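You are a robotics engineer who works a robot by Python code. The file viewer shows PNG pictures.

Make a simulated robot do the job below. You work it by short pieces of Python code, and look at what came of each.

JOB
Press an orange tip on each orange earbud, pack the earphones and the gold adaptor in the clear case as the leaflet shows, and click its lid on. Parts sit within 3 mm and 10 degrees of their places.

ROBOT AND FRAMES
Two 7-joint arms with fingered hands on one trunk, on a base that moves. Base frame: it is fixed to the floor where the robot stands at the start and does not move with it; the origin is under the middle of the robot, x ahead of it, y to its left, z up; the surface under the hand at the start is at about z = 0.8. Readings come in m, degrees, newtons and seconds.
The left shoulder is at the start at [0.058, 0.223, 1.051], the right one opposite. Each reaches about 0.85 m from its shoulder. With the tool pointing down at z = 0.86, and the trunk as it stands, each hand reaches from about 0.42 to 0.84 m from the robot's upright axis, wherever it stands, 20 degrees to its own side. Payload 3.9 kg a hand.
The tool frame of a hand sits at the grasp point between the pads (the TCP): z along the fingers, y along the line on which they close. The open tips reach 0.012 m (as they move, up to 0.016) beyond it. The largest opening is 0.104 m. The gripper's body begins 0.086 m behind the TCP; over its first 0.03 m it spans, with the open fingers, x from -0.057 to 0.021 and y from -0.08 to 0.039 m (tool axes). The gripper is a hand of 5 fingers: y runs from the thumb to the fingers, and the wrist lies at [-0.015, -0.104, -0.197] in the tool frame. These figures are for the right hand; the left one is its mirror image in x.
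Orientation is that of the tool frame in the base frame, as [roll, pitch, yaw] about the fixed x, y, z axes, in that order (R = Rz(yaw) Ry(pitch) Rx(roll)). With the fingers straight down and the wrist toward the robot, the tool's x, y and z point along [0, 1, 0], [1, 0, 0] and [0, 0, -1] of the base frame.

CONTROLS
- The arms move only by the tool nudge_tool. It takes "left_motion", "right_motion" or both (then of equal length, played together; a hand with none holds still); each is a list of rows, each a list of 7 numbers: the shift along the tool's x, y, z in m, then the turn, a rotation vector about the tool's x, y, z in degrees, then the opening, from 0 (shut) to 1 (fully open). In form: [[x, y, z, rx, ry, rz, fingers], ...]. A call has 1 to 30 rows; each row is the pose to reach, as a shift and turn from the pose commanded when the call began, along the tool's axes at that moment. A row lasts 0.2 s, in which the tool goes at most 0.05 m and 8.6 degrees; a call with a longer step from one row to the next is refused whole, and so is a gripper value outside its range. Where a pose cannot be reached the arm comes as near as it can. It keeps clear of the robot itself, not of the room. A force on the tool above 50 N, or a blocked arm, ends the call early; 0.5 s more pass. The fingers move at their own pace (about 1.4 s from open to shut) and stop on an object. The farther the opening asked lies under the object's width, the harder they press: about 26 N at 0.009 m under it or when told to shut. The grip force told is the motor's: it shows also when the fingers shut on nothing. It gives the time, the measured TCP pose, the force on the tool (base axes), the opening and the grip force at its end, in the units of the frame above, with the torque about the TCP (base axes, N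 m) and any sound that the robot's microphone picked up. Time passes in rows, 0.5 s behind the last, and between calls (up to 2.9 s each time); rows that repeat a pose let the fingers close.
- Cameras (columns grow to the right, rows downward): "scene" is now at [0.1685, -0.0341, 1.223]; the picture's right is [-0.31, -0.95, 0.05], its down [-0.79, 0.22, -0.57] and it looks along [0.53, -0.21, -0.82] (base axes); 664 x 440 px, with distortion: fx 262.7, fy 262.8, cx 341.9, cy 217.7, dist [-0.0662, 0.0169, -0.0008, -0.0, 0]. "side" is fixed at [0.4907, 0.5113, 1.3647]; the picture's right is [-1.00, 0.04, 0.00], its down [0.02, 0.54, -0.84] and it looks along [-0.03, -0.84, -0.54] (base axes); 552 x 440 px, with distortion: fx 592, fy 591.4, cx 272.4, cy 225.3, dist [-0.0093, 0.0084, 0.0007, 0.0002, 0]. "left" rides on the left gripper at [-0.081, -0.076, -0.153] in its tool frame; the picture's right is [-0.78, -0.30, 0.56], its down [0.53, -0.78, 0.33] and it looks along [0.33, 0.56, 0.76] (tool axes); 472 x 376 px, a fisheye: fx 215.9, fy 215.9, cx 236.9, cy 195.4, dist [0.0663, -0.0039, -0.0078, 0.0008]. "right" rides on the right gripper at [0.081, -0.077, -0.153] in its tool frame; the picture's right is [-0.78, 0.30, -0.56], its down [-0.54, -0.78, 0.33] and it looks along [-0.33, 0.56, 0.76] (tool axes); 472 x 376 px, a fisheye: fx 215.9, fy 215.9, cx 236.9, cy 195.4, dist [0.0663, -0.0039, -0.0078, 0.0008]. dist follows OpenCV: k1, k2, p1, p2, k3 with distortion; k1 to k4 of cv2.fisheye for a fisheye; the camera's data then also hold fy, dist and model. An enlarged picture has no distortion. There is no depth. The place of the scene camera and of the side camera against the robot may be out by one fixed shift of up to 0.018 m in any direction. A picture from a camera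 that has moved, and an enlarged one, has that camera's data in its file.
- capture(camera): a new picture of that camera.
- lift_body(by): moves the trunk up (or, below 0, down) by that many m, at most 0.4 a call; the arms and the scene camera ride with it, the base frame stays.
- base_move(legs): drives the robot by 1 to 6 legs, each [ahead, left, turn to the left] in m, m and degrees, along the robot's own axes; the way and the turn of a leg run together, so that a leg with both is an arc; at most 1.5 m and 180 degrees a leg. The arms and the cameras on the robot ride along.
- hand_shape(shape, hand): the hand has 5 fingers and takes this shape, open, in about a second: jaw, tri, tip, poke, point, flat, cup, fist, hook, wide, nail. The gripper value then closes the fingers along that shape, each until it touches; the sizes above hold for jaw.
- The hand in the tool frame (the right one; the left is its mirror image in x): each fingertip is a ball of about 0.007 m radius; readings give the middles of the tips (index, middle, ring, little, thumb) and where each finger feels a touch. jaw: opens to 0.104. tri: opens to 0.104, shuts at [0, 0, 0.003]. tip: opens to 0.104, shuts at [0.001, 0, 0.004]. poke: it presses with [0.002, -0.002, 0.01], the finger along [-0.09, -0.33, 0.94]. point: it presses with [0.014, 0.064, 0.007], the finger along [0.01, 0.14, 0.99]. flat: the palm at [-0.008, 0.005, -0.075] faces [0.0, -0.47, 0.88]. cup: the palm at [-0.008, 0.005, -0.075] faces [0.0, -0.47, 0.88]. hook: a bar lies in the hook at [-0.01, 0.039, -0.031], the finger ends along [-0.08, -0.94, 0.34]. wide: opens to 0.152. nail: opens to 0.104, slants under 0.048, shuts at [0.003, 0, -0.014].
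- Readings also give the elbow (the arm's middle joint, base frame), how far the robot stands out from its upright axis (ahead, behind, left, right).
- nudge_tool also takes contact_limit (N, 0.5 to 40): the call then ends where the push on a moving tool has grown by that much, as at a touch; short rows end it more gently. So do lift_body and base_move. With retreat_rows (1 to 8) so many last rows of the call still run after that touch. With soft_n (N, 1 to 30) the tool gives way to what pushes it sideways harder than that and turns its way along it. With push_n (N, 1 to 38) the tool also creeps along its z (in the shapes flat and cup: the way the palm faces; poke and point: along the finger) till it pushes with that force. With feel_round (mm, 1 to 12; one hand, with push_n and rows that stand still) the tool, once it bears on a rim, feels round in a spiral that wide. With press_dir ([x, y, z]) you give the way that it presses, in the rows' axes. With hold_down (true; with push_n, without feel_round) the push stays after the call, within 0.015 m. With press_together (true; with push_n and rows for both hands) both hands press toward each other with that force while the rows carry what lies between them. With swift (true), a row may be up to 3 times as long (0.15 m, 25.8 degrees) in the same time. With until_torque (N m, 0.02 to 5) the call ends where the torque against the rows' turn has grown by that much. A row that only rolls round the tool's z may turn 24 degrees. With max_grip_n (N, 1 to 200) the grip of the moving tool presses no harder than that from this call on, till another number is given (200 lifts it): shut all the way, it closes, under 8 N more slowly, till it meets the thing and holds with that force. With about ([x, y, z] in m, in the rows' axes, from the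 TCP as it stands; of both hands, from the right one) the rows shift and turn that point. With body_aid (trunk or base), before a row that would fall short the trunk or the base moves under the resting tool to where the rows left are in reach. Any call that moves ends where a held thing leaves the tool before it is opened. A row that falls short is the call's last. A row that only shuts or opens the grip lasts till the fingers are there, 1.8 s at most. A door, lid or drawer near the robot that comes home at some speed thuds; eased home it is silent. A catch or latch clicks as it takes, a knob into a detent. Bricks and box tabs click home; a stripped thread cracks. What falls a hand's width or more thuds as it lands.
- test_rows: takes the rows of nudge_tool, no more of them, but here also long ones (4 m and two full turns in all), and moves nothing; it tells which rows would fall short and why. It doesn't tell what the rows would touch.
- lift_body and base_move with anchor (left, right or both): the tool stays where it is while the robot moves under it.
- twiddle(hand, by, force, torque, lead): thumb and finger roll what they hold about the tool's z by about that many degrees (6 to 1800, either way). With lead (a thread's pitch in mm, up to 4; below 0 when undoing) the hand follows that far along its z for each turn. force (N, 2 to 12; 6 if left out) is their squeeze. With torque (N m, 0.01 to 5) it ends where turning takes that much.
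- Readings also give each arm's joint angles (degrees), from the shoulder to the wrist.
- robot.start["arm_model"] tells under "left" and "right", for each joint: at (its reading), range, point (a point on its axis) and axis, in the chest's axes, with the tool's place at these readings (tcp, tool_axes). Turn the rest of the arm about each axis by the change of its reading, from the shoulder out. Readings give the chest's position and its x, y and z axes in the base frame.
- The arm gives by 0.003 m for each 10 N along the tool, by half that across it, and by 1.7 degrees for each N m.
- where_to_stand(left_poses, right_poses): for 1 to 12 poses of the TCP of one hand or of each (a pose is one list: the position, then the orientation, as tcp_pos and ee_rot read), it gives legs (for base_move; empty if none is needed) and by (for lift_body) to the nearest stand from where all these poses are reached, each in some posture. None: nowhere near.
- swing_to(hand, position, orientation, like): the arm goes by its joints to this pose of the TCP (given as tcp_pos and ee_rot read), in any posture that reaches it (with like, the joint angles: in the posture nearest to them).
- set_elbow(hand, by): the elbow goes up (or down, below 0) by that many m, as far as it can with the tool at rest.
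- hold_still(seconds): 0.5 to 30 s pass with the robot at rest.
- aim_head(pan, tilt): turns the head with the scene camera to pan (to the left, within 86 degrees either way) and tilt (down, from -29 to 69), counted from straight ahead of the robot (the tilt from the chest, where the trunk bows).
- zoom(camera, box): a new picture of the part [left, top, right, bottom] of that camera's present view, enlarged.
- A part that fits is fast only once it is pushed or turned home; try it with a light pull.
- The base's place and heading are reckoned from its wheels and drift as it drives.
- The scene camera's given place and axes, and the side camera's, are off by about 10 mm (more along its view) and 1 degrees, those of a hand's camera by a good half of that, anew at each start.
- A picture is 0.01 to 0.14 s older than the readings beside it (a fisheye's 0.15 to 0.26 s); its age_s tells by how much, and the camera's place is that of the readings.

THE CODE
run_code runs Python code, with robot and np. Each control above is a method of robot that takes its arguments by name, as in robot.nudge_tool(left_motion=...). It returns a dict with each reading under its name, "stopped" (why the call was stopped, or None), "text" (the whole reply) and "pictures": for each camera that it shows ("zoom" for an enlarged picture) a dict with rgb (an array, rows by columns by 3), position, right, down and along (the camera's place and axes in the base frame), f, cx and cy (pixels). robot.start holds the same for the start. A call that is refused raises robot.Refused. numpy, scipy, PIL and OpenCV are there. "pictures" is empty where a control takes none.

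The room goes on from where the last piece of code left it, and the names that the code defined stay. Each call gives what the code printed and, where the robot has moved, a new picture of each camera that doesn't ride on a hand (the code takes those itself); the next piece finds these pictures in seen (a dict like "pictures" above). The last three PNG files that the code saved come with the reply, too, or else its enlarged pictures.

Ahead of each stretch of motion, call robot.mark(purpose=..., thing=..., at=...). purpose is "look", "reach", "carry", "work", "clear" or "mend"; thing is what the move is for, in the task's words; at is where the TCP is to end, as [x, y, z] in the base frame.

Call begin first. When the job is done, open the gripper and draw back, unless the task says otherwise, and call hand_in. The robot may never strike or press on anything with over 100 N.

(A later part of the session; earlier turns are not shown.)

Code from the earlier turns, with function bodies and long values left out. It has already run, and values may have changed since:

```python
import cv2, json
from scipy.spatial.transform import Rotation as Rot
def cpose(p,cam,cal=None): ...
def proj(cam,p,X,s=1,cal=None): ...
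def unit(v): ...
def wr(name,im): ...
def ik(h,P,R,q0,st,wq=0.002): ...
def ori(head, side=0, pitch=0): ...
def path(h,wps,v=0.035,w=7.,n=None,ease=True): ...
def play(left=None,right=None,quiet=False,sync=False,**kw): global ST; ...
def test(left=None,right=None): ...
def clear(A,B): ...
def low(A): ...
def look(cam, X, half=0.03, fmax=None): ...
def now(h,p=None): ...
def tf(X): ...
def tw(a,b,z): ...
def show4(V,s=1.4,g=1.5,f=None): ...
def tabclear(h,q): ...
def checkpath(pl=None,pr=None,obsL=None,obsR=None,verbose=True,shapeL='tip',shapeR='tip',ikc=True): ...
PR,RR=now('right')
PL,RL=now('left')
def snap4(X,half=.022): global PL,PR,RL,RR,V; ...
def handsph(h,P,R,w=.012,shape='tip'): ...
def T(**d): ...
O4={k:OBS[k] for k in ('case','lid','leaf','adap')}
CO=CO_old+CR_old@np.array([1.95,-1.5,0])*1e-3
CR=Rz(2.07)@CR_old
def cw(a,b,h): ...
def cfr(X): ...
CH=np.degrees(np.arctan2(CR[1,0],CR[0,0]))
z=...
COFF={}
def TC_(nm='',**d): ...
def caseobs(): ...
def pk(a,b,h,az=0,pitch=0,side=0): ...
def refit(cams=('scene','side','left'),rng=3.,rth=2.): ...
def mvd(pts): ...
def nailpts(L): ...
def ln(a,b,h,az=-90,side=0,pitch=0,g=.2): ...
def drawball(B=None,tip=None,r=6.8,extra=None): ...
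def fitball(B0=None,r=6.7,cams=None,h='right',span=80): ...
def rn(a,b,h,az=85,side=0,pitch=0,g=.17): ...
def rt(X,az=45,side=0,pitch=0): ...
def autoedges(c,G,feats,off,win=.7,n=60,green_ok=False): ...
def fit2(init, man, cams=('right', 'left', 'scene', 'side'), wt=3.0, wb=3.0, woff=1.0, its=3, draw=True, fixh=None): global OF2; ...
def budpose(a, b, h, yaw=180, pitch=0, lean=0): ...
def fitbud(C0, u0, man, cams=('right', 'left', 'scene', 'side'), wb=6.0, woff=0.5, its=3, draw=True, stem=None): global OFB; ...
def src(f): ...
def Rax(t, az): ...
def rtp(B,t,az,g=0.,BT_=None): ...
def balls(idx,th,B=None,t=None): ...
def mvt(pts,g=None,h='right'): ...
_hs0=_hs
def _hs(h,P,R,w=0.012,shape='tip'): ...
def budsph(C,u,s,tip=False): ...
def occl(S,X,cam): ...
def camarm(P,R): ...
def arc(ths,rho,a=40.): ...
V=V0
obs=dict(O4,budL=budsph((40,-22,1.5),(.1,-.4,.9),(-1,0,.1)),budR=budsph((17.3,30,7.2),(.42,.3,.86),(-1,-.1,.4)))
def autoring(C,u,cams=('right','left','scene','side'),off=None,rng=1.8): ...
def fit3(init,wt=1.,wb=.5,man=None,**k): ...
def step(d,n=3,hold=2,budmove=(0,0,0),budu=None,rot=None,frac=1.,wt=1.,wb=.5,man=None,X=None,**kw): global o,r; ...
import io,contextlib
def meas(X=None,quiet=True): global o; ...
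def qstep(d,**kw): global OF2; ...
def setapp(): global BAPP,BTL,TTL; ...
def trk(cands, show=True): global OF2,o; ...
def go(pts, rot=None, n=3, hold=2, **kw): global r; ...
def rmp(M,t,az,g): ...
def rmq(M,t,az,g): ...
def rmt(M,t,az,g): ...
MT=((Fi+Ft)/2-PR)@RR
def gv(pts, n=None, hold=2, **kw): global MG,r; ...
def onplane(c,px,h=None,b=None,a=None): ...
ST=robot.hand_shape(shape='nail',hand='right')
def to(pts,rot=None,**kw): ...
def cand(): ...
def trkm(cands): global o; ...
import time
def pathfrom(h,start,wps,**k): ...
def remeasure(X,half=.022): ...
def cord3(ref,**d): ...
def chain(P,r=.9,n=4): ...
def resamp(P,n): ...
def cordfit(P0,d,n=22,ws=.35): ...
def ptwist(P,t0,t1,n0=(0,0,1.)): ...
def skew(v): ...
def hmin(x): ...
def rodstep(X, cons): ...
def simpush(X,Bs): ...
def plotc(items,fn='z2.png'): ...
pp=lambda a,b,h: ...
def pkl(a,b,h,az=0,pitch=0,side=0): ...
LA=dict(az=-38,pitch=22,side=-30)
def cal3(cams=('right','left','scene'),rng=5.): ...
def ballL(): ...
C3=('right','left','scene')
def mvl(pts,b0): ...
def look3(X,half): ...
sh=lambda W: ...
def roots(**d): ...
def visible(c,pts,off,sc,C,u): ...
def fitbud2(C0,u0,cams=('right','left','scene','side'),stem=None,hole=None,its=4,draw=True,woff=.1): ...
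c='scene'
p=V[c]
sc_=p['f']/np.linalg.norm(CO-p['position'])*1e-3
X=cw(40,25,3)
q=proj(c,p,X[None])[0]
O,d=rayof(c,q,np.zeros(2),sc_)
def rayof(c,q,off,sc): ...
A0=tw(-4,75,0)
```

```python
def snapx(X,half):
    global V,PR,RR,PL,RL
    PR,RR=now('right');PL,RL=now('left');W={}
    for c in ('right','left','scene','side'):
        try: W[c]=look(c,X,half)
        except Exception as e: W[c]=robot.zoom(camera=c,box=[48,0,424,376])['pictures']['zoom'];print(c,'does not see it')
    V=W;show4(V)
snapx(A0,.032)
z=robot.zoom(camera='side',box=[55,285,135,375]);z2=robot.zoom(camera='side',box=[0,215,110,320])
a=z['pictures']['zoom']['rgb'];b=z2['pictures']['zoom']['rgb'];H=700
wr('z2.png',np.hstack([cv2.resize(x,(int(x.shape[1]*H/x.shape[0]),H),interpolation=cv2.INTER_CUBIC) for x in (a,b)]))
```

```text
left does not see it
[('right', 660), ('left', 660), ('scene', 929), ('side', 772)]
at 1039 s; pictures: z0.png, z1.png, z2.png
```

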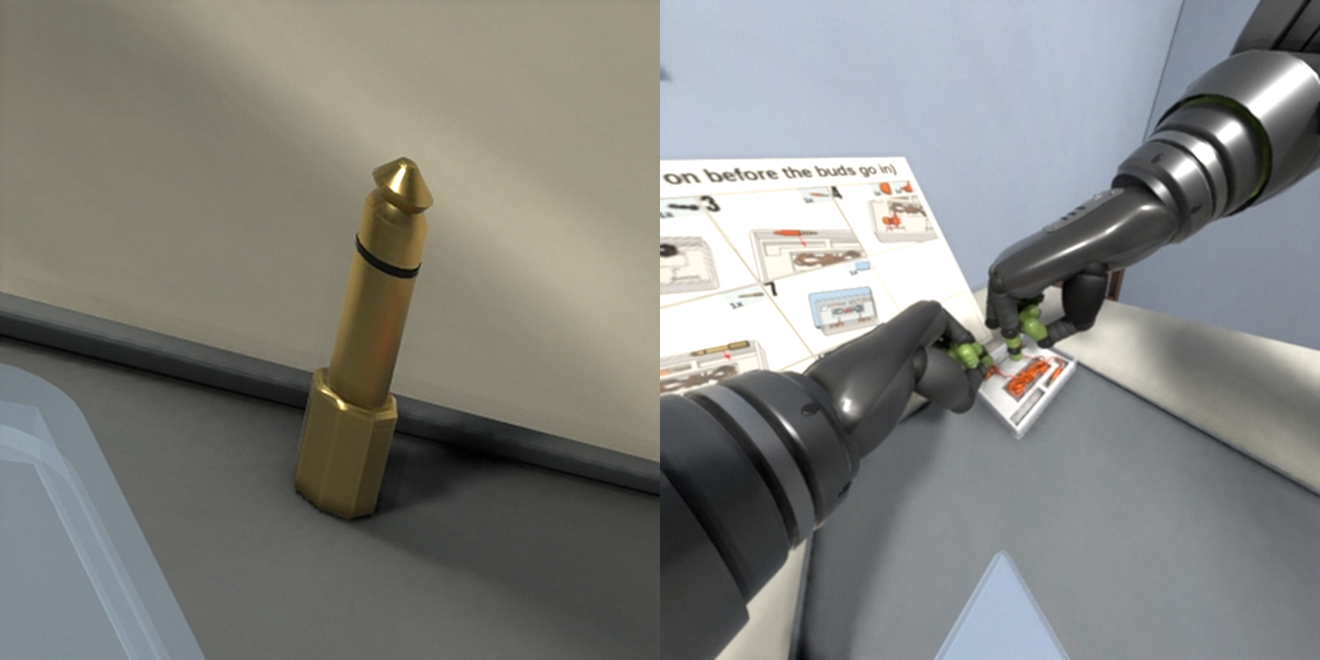

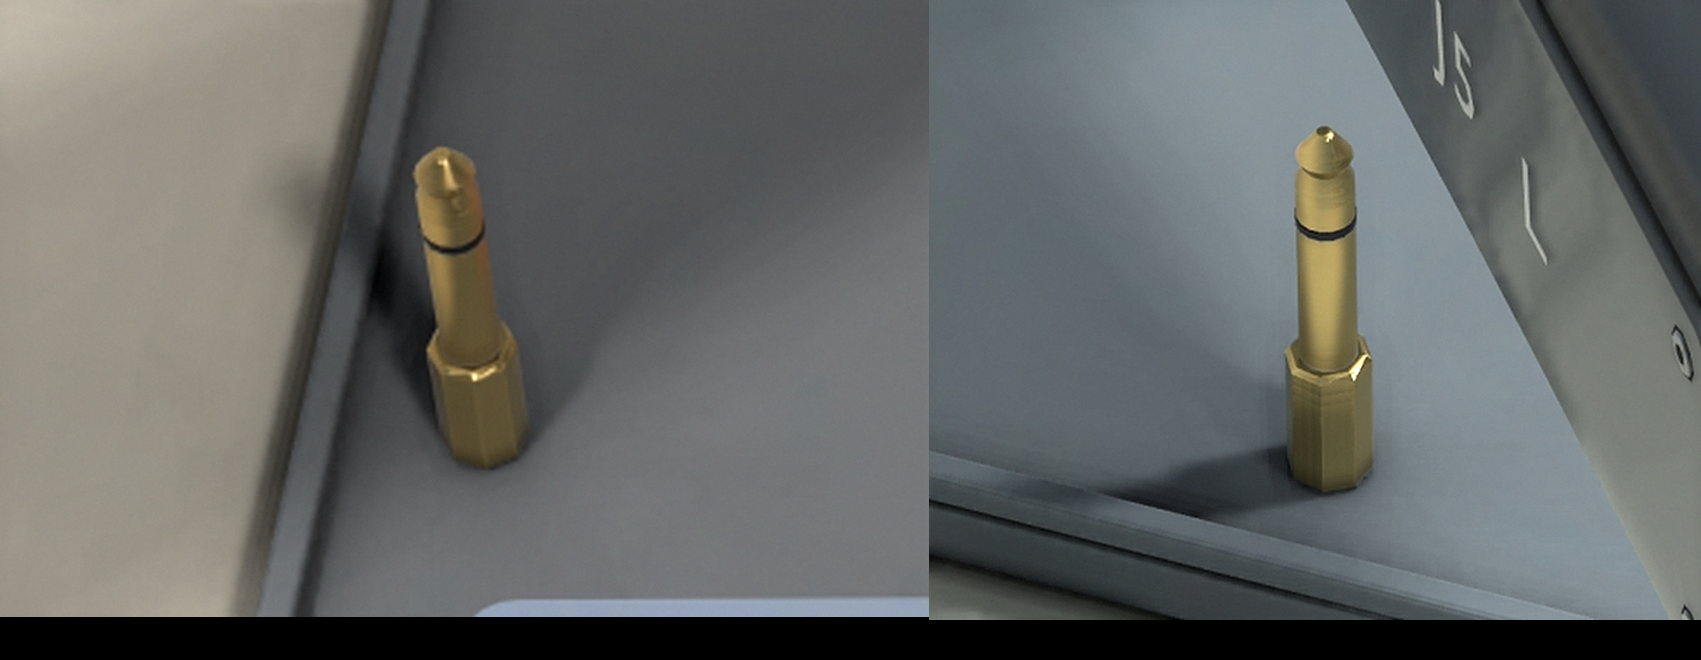

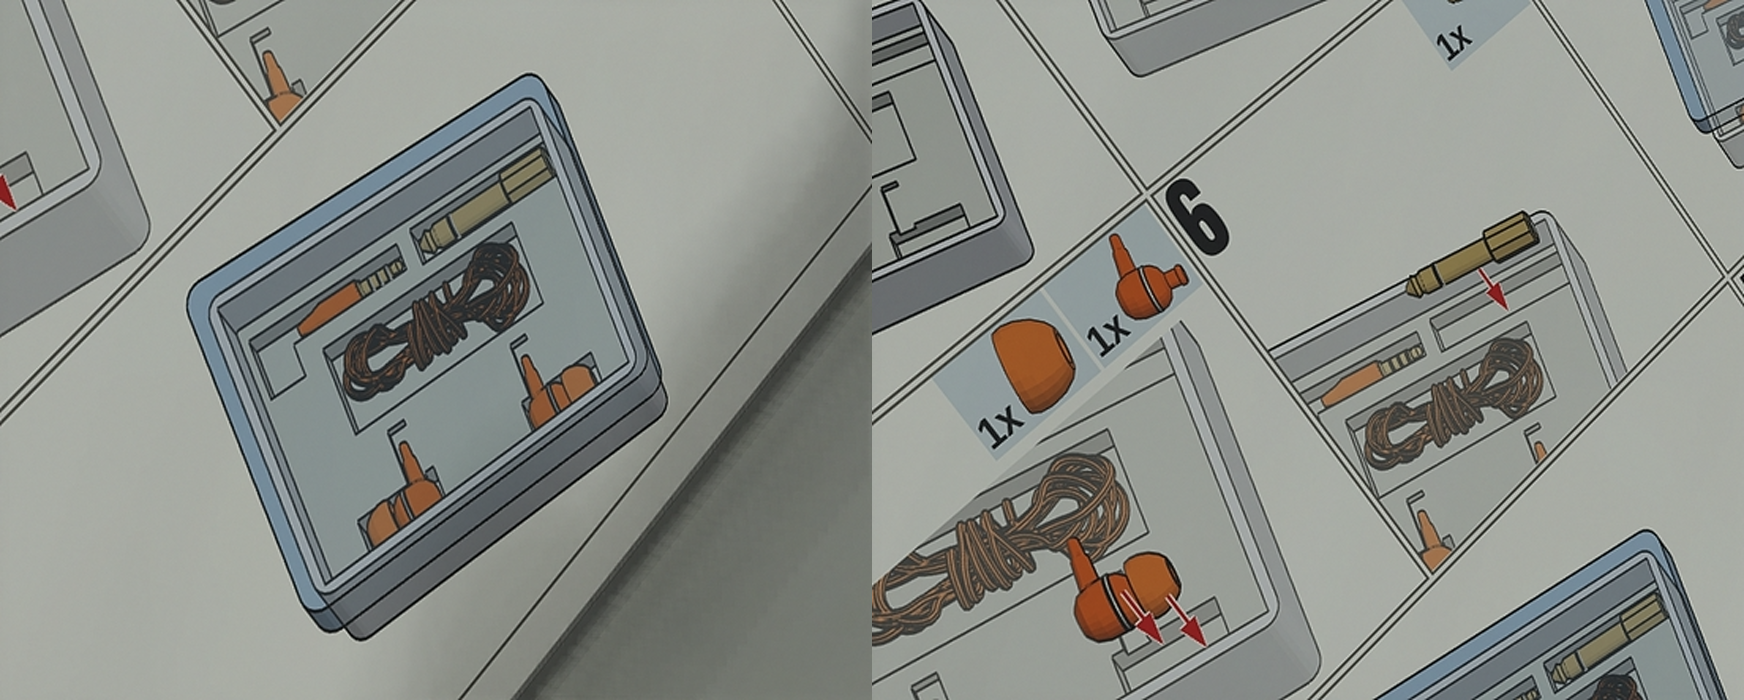

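```python
At=TC_('top',right=(403,159),scene=(441,156),side=(1324,130));Ab=TC_('base',right=(337,495),scene=(486,437),side=(1330,463));Ar=TC_('ring',right=(389,253),scene=(453,228),side=(1325,217));Ah=TC_('barrel top',right=(356,390),scene=(472,346),side=(1328,357))
print(At,Ab,'tf',tf(At));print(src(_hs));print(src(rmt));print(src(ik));print(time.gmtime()[3:5])
```

```text
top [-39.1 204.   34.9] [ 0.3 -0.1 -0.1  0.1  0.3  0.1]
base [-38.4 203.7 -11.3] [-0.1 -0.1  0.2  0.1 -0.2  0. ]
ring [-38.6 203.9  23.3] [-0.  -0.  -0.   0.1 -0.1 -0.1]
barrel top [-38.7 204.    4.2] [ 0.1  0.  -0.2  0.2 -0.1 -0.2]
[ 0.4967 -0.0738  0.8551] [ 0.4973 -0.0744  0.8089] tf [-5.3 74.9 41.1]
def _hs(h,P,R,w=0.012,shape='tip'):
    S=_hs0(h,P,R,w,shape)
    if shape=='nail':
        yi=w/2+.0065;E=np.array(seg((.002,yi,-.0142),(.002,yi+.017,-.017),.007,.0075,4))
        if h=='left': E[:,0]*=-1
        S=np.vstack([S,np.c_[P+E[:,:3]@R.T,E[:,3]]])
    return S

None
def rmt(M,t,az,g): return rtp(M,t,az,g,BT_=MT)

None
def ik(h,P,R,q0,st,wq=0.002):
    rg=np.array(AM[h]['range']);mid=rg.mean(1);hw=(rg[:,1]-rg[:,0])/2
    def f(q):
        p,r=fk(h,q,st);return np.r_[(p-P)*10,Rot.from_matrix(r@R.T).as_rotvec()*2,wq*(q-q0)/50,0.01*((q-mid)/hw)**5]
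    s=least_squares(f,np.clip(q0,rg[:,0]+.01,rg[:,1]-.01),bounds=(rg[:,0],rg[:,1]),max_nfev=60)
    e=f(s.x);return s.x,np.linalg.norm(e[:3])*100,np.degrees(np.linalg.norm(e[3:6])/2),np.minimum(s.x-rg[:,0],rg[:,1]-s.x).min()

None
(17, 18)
at 1039 s; pictures: none, as the robot has not moved
```

```python
print(MT);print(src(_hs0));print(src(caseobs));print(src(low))
MTL=MT*np.array([-1,1,1]);AX=np.array([-38.8,203.9,-11.6]);SP=36.
def pickpose(t1,az,dh=0,g=0,back=0):
    R=ori(CH+az,-t1,0);return (cw(AX[0],AX[1],AX[2]+SP+dh)-R@MTL-R[:,2]*back*1e-3,R,g)
def placepose(t1,th,rho,g=0,d=(0,0,0),b0=47.):
    R=ori(CH,-t1+(90-th),0);t=np.radians(th);ax=np.array([0,-np.cos(t),np.sin(t)]);n=np.array([0,np.sin(t),np.cos(t)])
    R=Rot.from_rotvec(CR@ax*np.radians(rho)).as_matrix()@R
    M=np.array([-21.6,b0,-5.8])+n*4.5+ax*SP+np.array(d,float);return (cw(*M)-R@MTL,R,g)
qL=np.array(ST['left_joint angles'])
for t1 in (35,45,55):
  for az in (-45,-25,-5):
    P,R,_=pickpose(t1,az);S=handsph('left',P,R,.02,'tip');q,e1,e2,m=ik('left',P,R,qL,ST)
    print('pick',t1,az,'low %.0f'%low(S),'lid',clear(S,obs['lid'])[0],'leaf',clear(S,obs['leaf'])[0],'ik %.1f %.1f m %.0f'%(e1,e2,m),'tab',tabclear('left',q),q.round().astype(int))
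for t1 in (40,50):
  for th in (30,36,42):
    for rho in (0,20,35):
      P,R,_=placepose(t1,th,rho);S=handsph('left',P,R,.0064,'tip');S2=handsph('left',P,R,.016,'tip');q,e1,e2,m=ik('left',P,R,qL,ST)
      print('place',t1,th,rho,'case',clear(S,obs['case'])[0],clear(S2,obs['case'])[0],'arch',clear(S2,obs['arch'])[0],'ik %.1f %.1f m %.0f'%(e1,e2,m),q.round().astype(int),'y',(R[:,1]@CR).round(2))
```

```text
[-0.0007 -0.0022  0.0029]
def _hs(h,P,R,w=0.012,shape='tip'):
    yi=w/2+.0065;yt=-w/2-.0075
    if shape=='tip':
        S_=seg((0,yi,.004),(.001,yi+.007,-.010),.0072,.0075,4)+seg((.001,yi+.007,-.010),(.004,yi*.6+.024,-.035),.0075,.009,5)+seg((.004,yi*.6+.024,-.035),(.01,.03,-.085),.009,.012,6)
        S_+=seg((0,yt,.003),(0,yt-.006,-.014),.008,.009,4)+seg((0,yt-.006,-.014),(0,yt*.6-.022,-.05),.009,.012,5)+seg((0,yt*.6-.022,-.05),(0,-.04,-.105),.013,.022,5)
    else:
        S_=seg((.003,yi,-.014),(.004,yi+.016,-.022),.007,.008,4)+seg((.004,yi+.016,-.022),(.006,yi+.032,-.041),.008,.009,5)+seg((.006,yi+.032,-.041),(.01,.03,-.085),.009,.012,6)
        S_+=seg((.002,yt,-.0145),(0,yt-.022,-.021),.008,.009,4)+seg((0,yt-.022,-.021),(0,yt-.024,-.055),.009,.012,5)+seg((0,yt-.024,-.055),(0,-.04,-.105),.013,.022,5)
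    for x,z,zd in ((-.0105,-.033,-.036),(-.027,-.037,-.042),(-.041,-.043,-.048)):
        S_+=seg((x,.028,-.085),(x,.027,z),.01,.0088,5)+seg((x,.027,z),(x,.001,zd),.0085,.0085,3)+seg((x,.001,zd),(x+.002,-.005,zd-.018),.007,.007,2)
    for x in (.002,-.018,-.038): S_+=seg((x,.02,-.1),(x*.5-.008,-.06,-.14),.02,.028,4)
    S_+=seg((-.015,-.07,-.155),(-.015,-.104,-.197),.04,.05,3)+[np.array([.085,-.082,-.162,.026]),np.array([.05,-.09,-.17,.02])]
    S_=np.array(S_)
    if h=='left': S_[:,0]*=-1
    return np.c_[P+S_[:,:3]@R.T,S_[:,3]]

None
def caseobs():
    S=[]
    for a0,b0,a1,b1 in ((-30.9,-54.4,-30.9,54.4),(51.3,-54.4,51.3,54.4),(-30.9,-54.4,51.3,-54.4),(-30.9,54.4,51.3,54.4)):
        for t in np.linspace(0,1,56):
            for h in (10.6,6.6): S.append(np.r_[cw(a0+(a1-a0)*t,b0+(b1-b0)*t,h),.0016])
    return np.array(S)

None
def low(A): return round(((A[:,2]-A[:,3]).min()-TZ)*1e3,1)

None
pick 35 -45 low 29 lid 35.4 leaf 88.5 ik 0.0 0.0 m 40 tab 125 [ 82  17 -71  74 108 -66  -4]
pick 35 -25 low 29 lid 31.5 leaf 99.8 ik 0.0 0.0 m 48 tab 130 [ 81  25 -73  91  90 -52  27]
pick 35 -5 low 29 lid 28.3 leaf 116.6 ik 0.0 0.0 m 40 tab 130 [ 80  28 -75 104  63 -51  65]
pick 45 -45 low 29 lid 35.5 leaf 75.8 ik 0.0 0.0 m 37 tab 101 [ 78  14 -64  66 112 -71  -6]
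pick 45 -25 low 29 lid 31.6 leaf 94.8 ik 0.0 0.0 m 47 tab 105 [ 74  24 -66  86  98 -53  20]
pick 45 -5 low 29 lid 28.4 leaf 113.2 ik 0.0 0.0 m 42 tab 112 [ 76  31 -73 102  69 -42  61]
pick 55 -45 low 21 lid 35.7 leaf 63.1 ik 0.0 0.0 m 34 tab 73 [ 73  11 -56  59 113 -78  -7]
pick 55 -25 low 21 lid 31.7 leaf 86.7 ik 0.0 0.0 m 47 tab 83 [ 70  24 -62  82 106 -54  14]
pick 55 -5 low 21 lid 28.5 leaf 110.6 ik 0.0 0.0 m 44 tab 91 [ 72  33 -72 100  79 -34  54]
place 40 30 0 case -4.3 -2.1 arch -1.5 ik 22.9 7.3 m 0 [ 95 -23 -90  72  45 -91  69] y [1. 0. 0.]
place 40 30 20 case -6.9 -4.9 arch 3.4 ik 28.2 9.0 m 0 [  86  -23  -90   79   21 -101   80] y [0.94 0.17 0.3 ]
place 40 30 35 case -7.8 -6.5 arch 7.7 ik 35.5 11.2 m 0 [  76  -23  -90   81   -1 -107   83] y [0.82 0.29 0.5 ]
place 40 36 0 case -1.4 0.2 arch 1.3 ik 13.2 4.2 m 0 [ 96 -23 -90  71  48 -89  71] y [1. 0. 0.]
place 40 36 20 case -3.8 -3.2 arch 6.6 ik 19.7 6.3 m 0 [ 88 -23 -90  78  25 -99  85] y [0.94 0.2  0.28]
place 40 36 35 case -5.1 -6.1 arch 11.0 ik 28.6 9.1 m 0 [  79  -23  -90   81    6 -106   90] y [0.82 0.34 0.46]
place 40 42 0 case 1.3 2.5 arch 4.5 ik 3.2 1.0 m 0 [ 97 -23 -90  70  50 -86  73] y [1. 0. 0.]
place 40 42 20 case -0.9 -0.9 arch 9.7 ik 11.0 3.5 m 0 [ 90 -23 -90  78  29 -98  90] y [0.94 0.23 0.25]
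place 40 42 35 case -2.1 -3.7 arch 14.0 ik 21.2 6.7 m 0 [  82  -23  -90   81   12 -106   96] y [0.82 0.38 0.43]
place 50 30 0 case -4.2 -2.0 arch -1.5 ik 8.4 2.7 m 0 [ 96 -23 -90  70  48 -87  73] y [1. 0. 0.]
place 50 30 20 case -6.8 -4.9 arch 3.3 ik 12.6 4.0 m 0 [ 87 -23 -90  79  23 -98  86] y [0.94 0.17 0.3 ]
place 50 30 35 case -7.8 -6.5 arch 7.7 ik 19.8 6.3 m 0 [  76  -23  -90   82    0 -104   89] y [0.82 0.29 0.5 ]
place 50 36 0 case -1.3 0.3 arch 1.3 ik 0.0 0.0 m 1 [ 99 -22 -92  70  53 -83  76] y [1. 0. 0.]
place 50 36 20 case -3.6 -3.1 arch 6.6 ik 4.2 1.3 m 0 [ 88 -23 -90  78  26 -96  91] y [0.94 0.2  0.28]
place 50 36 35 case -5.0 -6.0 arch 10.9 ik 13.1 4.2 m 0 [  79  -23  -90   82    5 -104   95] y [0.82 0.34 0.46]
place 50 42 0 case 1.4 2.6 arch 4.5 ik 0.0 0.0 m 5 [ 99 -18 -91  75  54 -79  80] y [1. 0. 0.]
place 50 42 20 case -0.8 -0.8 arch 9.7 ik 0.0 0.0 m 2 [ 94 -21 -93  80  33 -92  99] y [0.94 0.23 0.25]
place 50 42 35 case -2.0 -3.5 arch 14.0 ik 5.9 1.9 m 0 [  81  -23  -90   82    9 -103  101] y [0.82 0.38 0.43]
at 1039 s; pictures: none, as the robot has not moved
```

```python
import time
s=robot.capture(camera='scene')['pictures']['scene'];d=robot.capture(camera='side')['pictures']['side']
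wr('a.png',np.hstack([s['rgb'],d['rgb']]))
snapx(cw(15,0,0),.06)
```

```text
[('right', 660), ('left', 660), ('scene', 929), ('side', 772)]
at 1039 s; pictures: a.png, z0.png, z1.png
```

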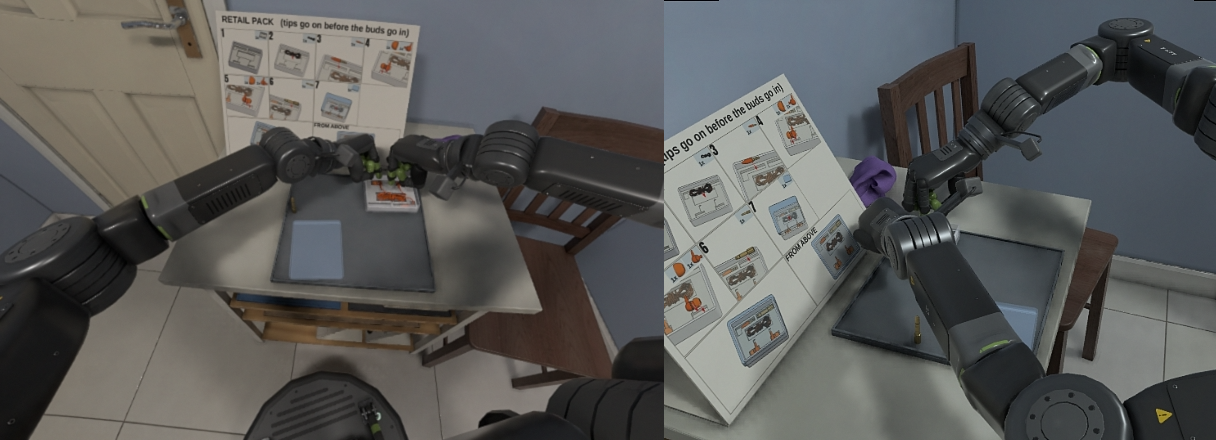

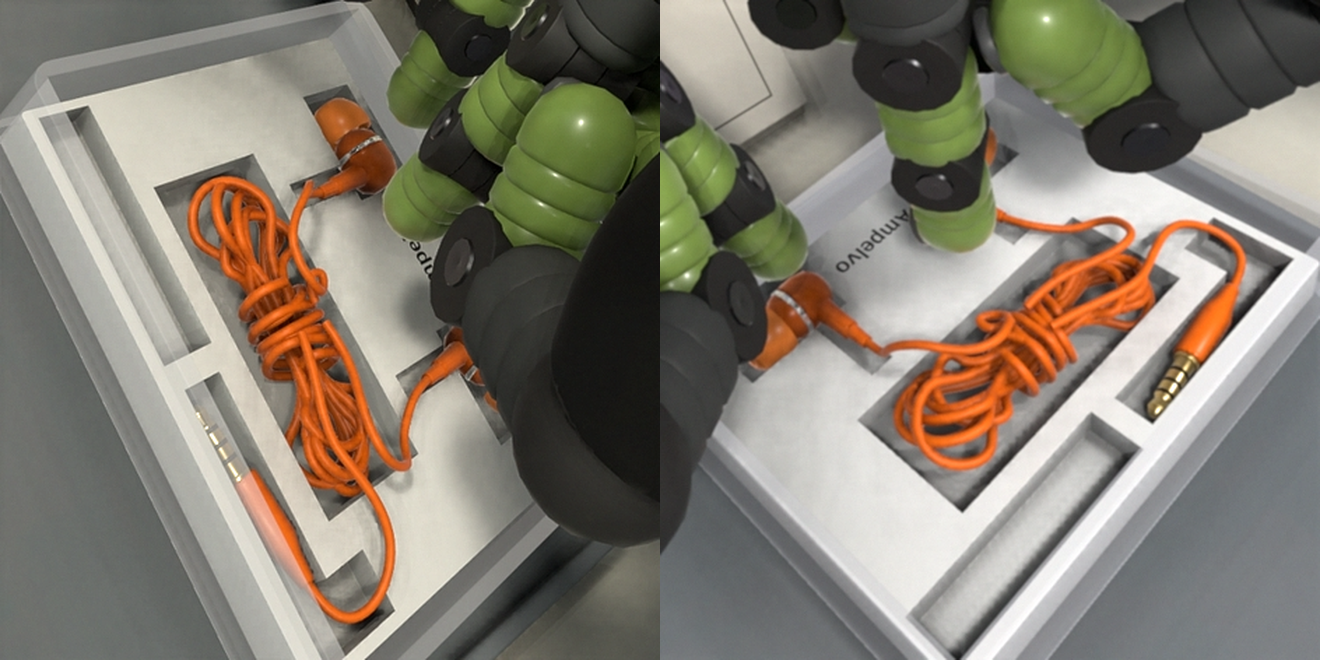

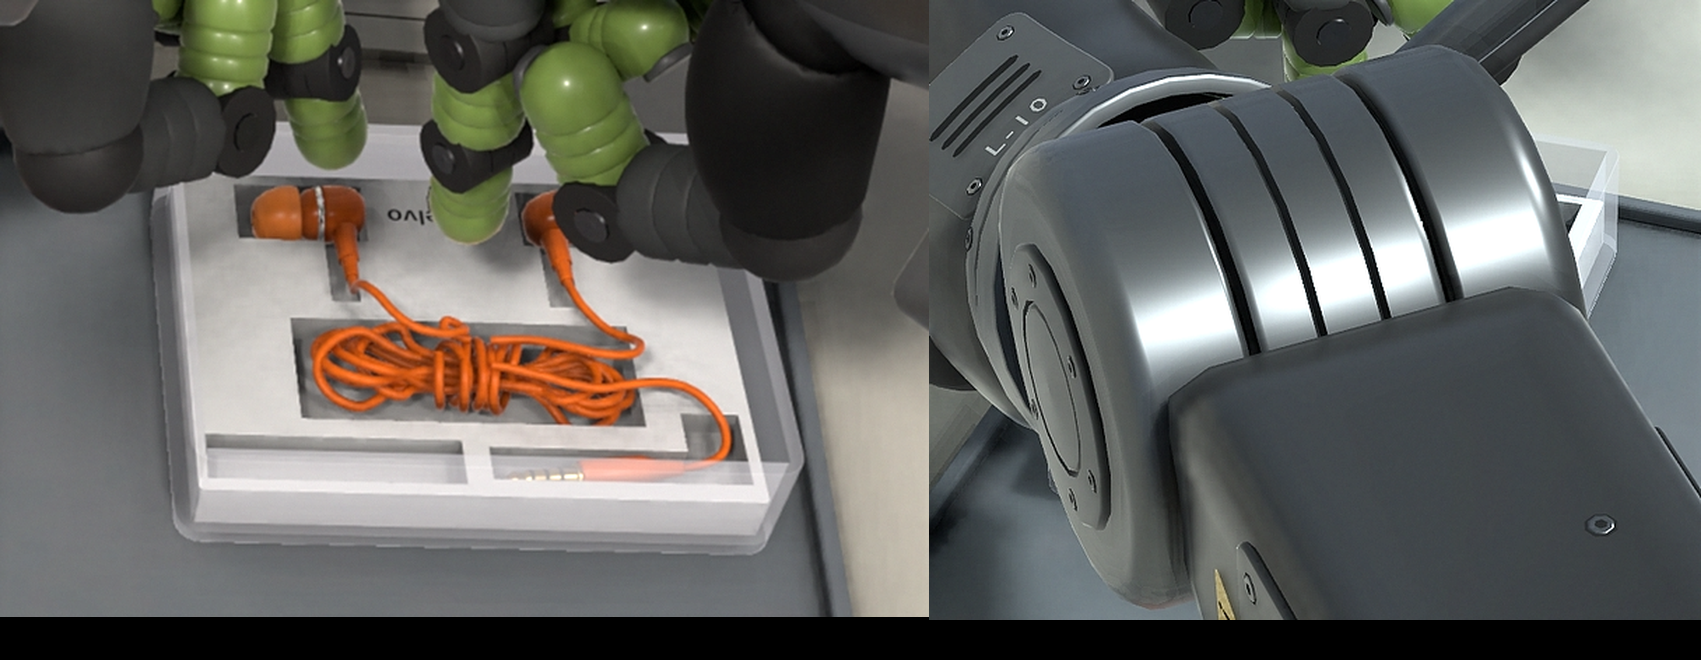

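```python
park=(np.array([0.4178,-0.0617,0.8849]),Rot.from_euler('xyz',[180,35,73.9],degrees=True).as_matrix(),1.)
mid=pkl(-10,105,62,az=-18,pitch=10,side=-32)
pl=path('left',[pkl(34,36,36,**LA),mid,park],v=.03)
pr=path('right',[pk(28,-16,32,az=22,pitch=16),pk(40.5,-32,24,az=5,pitch=18)],n=len(pl))
print(O4.keys() if isinstance(O4,dict) else O4, obs.keys())
checkpath(pl,pr,obs,obs,shapeL='poke',shapeR='poke')
test(left=pl,right=pr)
```

```text
dict_keys(['case', 'lid', 'leaf', 'adap']) dict_keys(['case', 'lid', 'leaf', 'adap', 'budL', 'budR', 'arch'])
10 rows {'l-case': (24.9, 0), 'l-lid': (58.1, 7), 'l-leaf': (43.3, 0), 'l-adap': (29.6, 6), 'l-budL': (58.8, 0), 'l-budR': (25.9, 0), 'l-arch': (31.9, 0), 'l-low': (44.2, 0), 'l-ikerr': (-0.0, 9), 'l-margin': (18.5, 9), 'l-tab': (112.0, 0), 'r-case': (9.2, 9), 'r-lid': (124.9, 0), 'r-leaf': (49.3, 9), 'r-adap': (183.6, 9), 'r-budL': (7.3, 9), 'r-budR': (31.2, 0), 'r-arch': (19.4, 0), 'r-low': (28.8, 9), 'r-ikerr': (-0.0, 9), 'r-margin': (13.1, 9), 'r-tab': (153.0, 9), 'hands': (25.0, 0)} {'left': [81, 32, -74, 126, 51, -64, 89], 'right': [72, 76, -70, 131, 27, -70, 77]}
every row is in reach
left fingertips at the last pose, as now bent (base frame): [[0.418, -0.065, 0.883], [0.425, -0.028, 0.918], [0.427, -0.009, 0.916], [0.43, 0.003, 0.913], [0.421, -0.043, 0.921]]
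right fingertips at the last pose, as now bent (base frame): [[0.503, -0.321, 0.843], [0.481, -0.329, 0.889], [0.472, -0.343, 0.896], [0.466, -0.354, 0.902], [0.487, -0.315, 0.884]]
at 1039 s; pictures: scene, side
```

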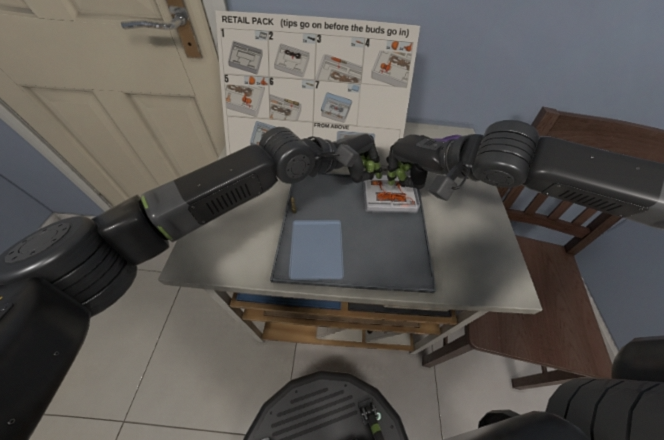

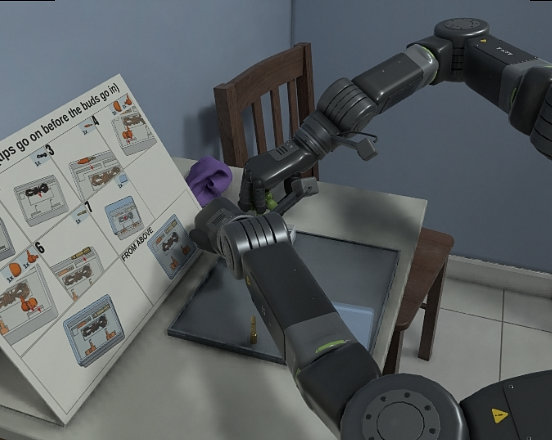

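```python
robot.mark(purpose='reach',thing='left earbud (to seat it); left hand toward the adaptor',at=pr[-1][0].round(4).tolist())
r=play(left=pl+[pl[-1]]*2,right=pr+[pr[-1]]*2,contact_limit=None) if False else play(left=pl+[pl[-1]]*2,right=pr+[pr[-1]]*2)
with contextlib.redirect_stdout(io.StringIO()): snap4(cw(15,5,0),.05)
refit(cams=('side','left'))
snap4(cw(38,-25,2),.022)
CL,uL=fitbud2((40,-23.3,1.6),(0,-1,.15),cams=('right','left','side'),woff=.05)
```

```text
left [ 0.4208 -0.0612  0.8845] [179.8  34.7  73.8] dev mm [ 3.   0.5 -0.4] deg 0.3 F [-0.1, -0.2, -0.8] w 0.0 g 0.1
    q [ 83  33 -74 126  52 -64  90] idx [-0.0016, -0.0006, 0.0036] th [-0.0066, -0.0034, -0.0414]
right [ 0.5013 -0.3233  0.8455] [161.8  -0.2  77.4] dev mm [ 0.5  0.5 -1.5] deg 0.3 F [0.6, -0.4, 0.9] w 0.0 g 0.0
    q [ 108   76 -109  132   28  -67   86] idx [0.0029, 0.0, 0.0031] th [0.0062, -0.0026, -0.041]
  > left_mean force: [-0.39, 0.7, -0.14]
  > right_mean force: [-0.12, 0.03, 0.14]
  > left joints allow a turn about the tool's z of: [40.0, -100.0]
  > right joints allow a turn about the tool's z of: [100.0, -240.0]
case moved [-0.59 -0.98  0.13] score 148 CH -17.3
offsets right [ 0.4 -2. ] (71) | left [0.8 0.8] (74) | scene [-1.6 -0.4] (89) | side [-0.4  0.4] (93)
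[('right', 660), ('left', 660), ('scene', 929), ('side', 772)]
n {'right': (70, 25), 'left': (68, 22), 'side': (60, 22)} med 0.53
bud [ 36.7 -20.4   3.4] elev 21.7 yaw 2.9 dome centre [ 37.2 -29.4   7. ]
at 1042 s; pictures: scene, side, z0.png, z1.png, z2.png
```

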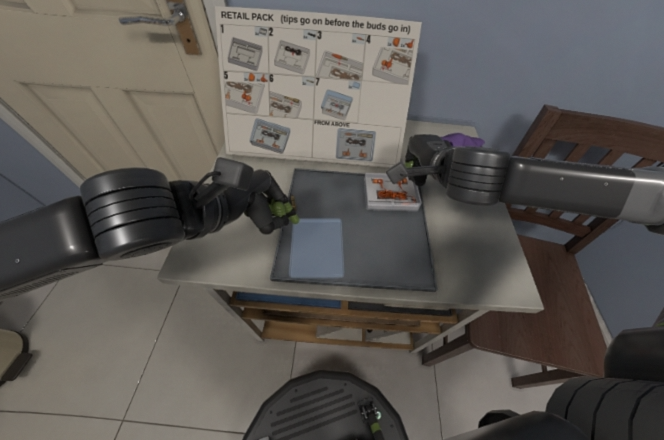

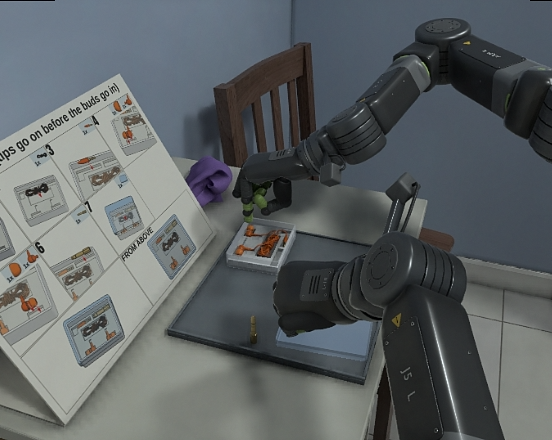

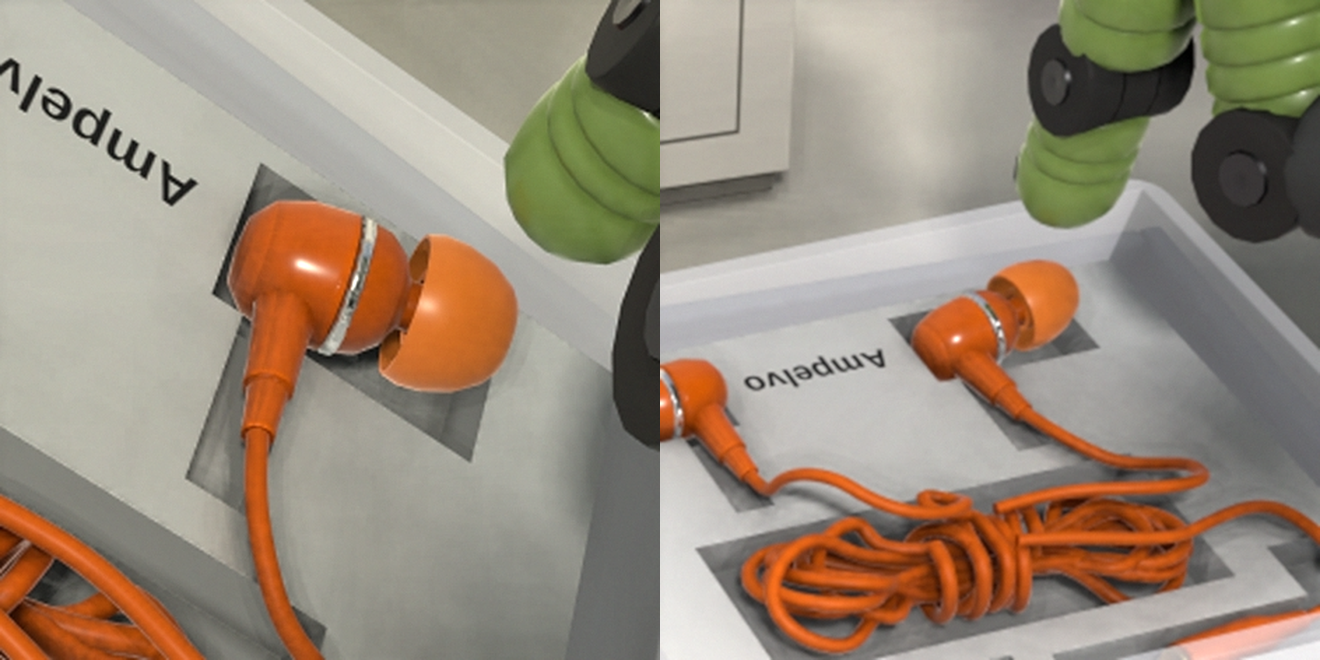

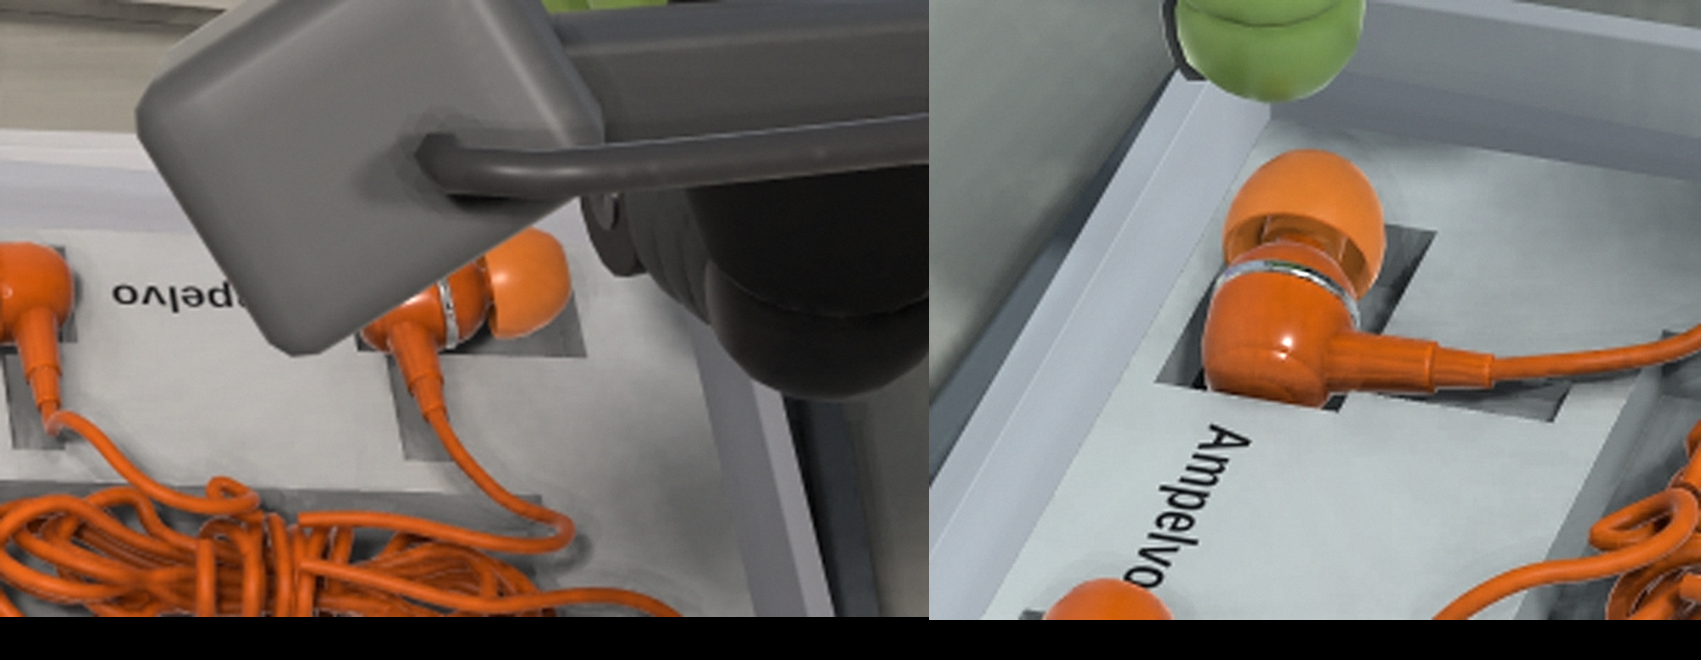

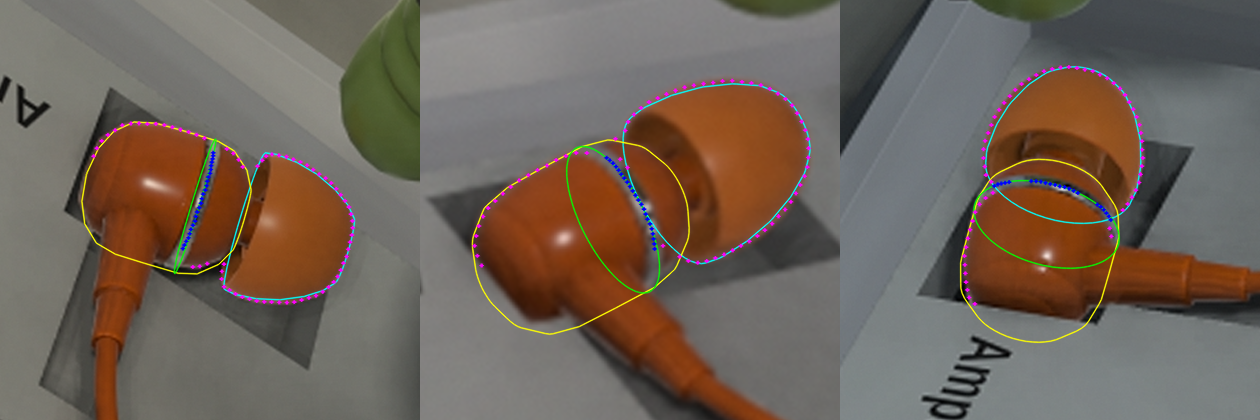

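```python
print(COFF)
CL,uL=fitbud2(cfr(CL),uL@CR,cams=('right','left','side'),woff=.05,stem=dict(right=(258,438),left=(1026,414),side=(1492,371),scene=(432,414)),its=6)
TC_('stem end',right=(258,438),left=(1026,414),side=(1492,371),scene=(432,414))
TC_('stem step',right=(269,380),left=(1003,394),side=(1436,366),scene=(424,374))
for nm,d in dict(pc1=dict(right=(262,163),left=(889,318),side=(1154,381)),pc2=dict(right=(472,461),left=(1098,348),side=(1437,231),scene=(586,356)),ch1=dict(right=(186,478),side=(1555,421),scene=(404,459),left=(1019,449))).items(): TC_(nm,**d)
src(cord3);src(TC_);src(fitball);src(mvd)
```

```text
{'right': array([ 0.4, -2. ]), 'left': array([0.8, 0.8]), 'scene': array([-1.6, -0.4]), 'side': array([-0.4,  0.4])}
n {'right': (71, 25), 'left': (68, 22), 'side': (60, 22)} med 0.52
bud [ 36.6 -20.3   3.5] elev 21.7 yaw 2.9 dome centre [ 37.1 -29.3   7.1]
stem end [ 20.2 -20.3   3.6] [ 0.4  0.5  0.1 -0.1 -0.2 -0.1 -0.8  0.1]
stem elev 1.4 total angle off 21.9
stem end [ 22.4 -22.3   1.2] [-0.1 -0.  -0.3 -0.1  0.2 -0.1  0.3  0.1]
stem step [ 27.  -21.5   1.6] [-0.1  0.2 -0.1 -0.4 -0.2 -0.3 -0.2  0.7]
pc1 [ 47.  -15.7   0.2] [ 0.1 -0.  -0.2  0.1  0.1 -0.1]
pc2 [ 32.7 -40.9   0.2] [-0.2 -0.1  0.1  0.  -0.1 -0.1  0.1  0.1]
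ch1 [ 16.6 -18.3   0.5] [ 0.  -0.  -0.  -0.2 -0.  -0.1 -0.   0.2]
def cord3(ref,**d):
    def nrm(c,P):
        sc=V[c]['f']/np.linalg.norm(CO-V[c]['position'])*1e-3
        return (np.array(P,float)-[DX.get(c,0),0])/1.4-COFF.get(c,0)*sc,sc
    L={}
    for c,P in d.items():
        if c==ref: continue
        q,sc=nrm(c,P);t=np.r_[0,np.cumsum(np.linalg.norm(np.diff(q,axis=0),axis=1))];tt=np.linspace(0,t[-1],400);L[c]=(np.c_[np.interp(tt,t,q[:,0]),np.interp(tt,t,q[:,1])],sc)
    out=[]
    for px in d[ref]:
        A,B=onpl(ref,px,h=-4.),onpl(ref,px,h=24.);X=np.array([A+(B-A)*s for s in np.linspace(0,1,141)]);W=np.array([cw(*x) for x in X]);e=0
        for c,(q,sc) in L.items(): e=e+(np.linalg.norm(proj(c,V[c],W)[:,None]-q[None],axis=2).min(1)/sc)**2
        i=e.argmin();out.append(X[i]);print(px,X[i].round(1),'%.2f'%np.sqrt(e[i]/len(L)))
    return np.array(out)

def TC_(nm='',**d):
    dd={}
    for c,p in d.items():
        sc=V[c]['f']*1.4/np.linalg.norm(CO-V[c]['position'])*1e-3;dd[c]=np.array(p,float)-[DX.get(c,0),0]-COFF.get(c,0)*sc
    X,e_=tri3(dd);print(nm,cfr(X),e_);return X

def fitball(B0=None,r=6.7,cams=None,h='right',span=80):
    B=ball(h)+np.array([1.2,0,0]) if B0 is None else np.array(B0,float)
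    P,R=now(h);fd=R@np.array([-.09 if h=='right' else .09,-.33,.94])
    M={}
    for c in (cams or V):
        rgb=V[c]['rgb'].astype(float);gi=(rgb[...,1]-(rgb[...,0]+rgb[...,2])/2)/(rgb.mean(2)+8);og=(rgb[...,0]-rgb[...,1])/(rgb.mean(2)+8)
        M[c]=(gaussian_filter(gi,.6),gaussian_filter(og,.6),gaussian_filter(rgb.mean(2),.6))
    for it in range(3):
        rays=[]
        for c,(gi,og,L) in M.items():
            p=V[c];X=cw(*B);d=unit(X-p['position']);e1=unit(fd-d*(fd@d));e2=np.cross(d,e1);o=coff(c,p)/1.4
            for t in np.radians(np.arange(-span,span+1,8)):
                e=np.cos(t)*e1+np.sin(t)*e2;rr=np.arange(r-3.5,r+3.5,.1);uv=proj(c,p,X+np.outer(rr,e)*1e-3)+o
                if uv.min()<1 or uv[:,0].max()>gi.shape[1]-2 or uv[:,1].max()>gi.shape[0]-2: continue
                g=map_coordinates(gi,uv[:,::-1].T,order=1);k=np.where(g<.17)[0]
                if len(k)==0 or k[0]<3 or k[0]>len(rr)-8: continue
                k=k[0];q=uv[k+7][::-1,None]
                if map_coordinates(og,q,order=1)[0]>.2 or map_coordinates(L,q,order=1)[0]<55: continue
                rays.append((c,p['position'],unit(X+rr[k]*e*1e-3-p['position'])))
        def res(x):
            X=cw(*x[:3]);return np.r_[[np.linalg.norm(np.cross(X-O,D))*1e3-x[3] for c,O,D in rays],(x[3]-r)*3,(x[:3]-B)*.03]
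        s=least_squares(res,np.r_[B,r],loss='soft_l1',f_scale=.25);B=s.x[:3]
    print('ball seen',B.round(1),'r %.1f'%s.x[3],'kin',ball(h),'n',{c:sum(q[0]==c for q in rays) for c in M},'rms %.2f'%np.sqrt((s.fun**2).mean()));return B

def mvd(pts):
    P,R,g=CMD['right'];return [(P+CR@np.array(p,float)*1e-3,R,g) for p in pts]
at 1042 s; pictures: z2.png
```

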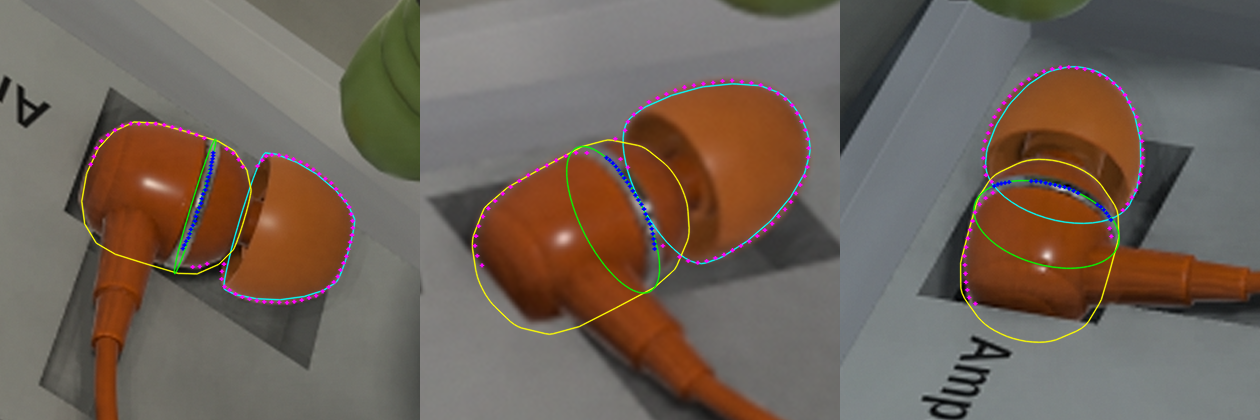

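```python
CL,uL=fitbud2((38.8,-22.3,1.1),uL@CR,cams=('right','left','side'),woff=.05,stem=dict(right=(258,438),left=(1026,414),side=(1492,371),scene=(432,414)),its=5,draw=False)
B=fitball(cams=('right','left','side'))
snap4(cw(10,-20,3),.035)
```

```text
n {'right': (70, 25), 'left': (68, 22), 'side': (60, 22)} med 0.50
bud [ 36.7 -20.4   3.4] elev 21.7 yaw 2.9 dome centre [ 37.1 -29.4   7. ]
stem end [ 20.2 -20.4   3.6] [ 0.4  0.5  0.1 -0.1 -0.2 -0.1 -0.7  0.1]
stem elev 1.5 total angle off 21.9
ball seen [ 42.7 -32.5  23.6] r 6.7 kin [ 42.3 -31.3  25. ] n {'right': 20, 'left': 21, 'side': 17} rms 0.17
[('right', 660), ('left', 660), ('scene', 929), ('side', 772)]
at 1042 s; pictures: z0.png, z1.png
```

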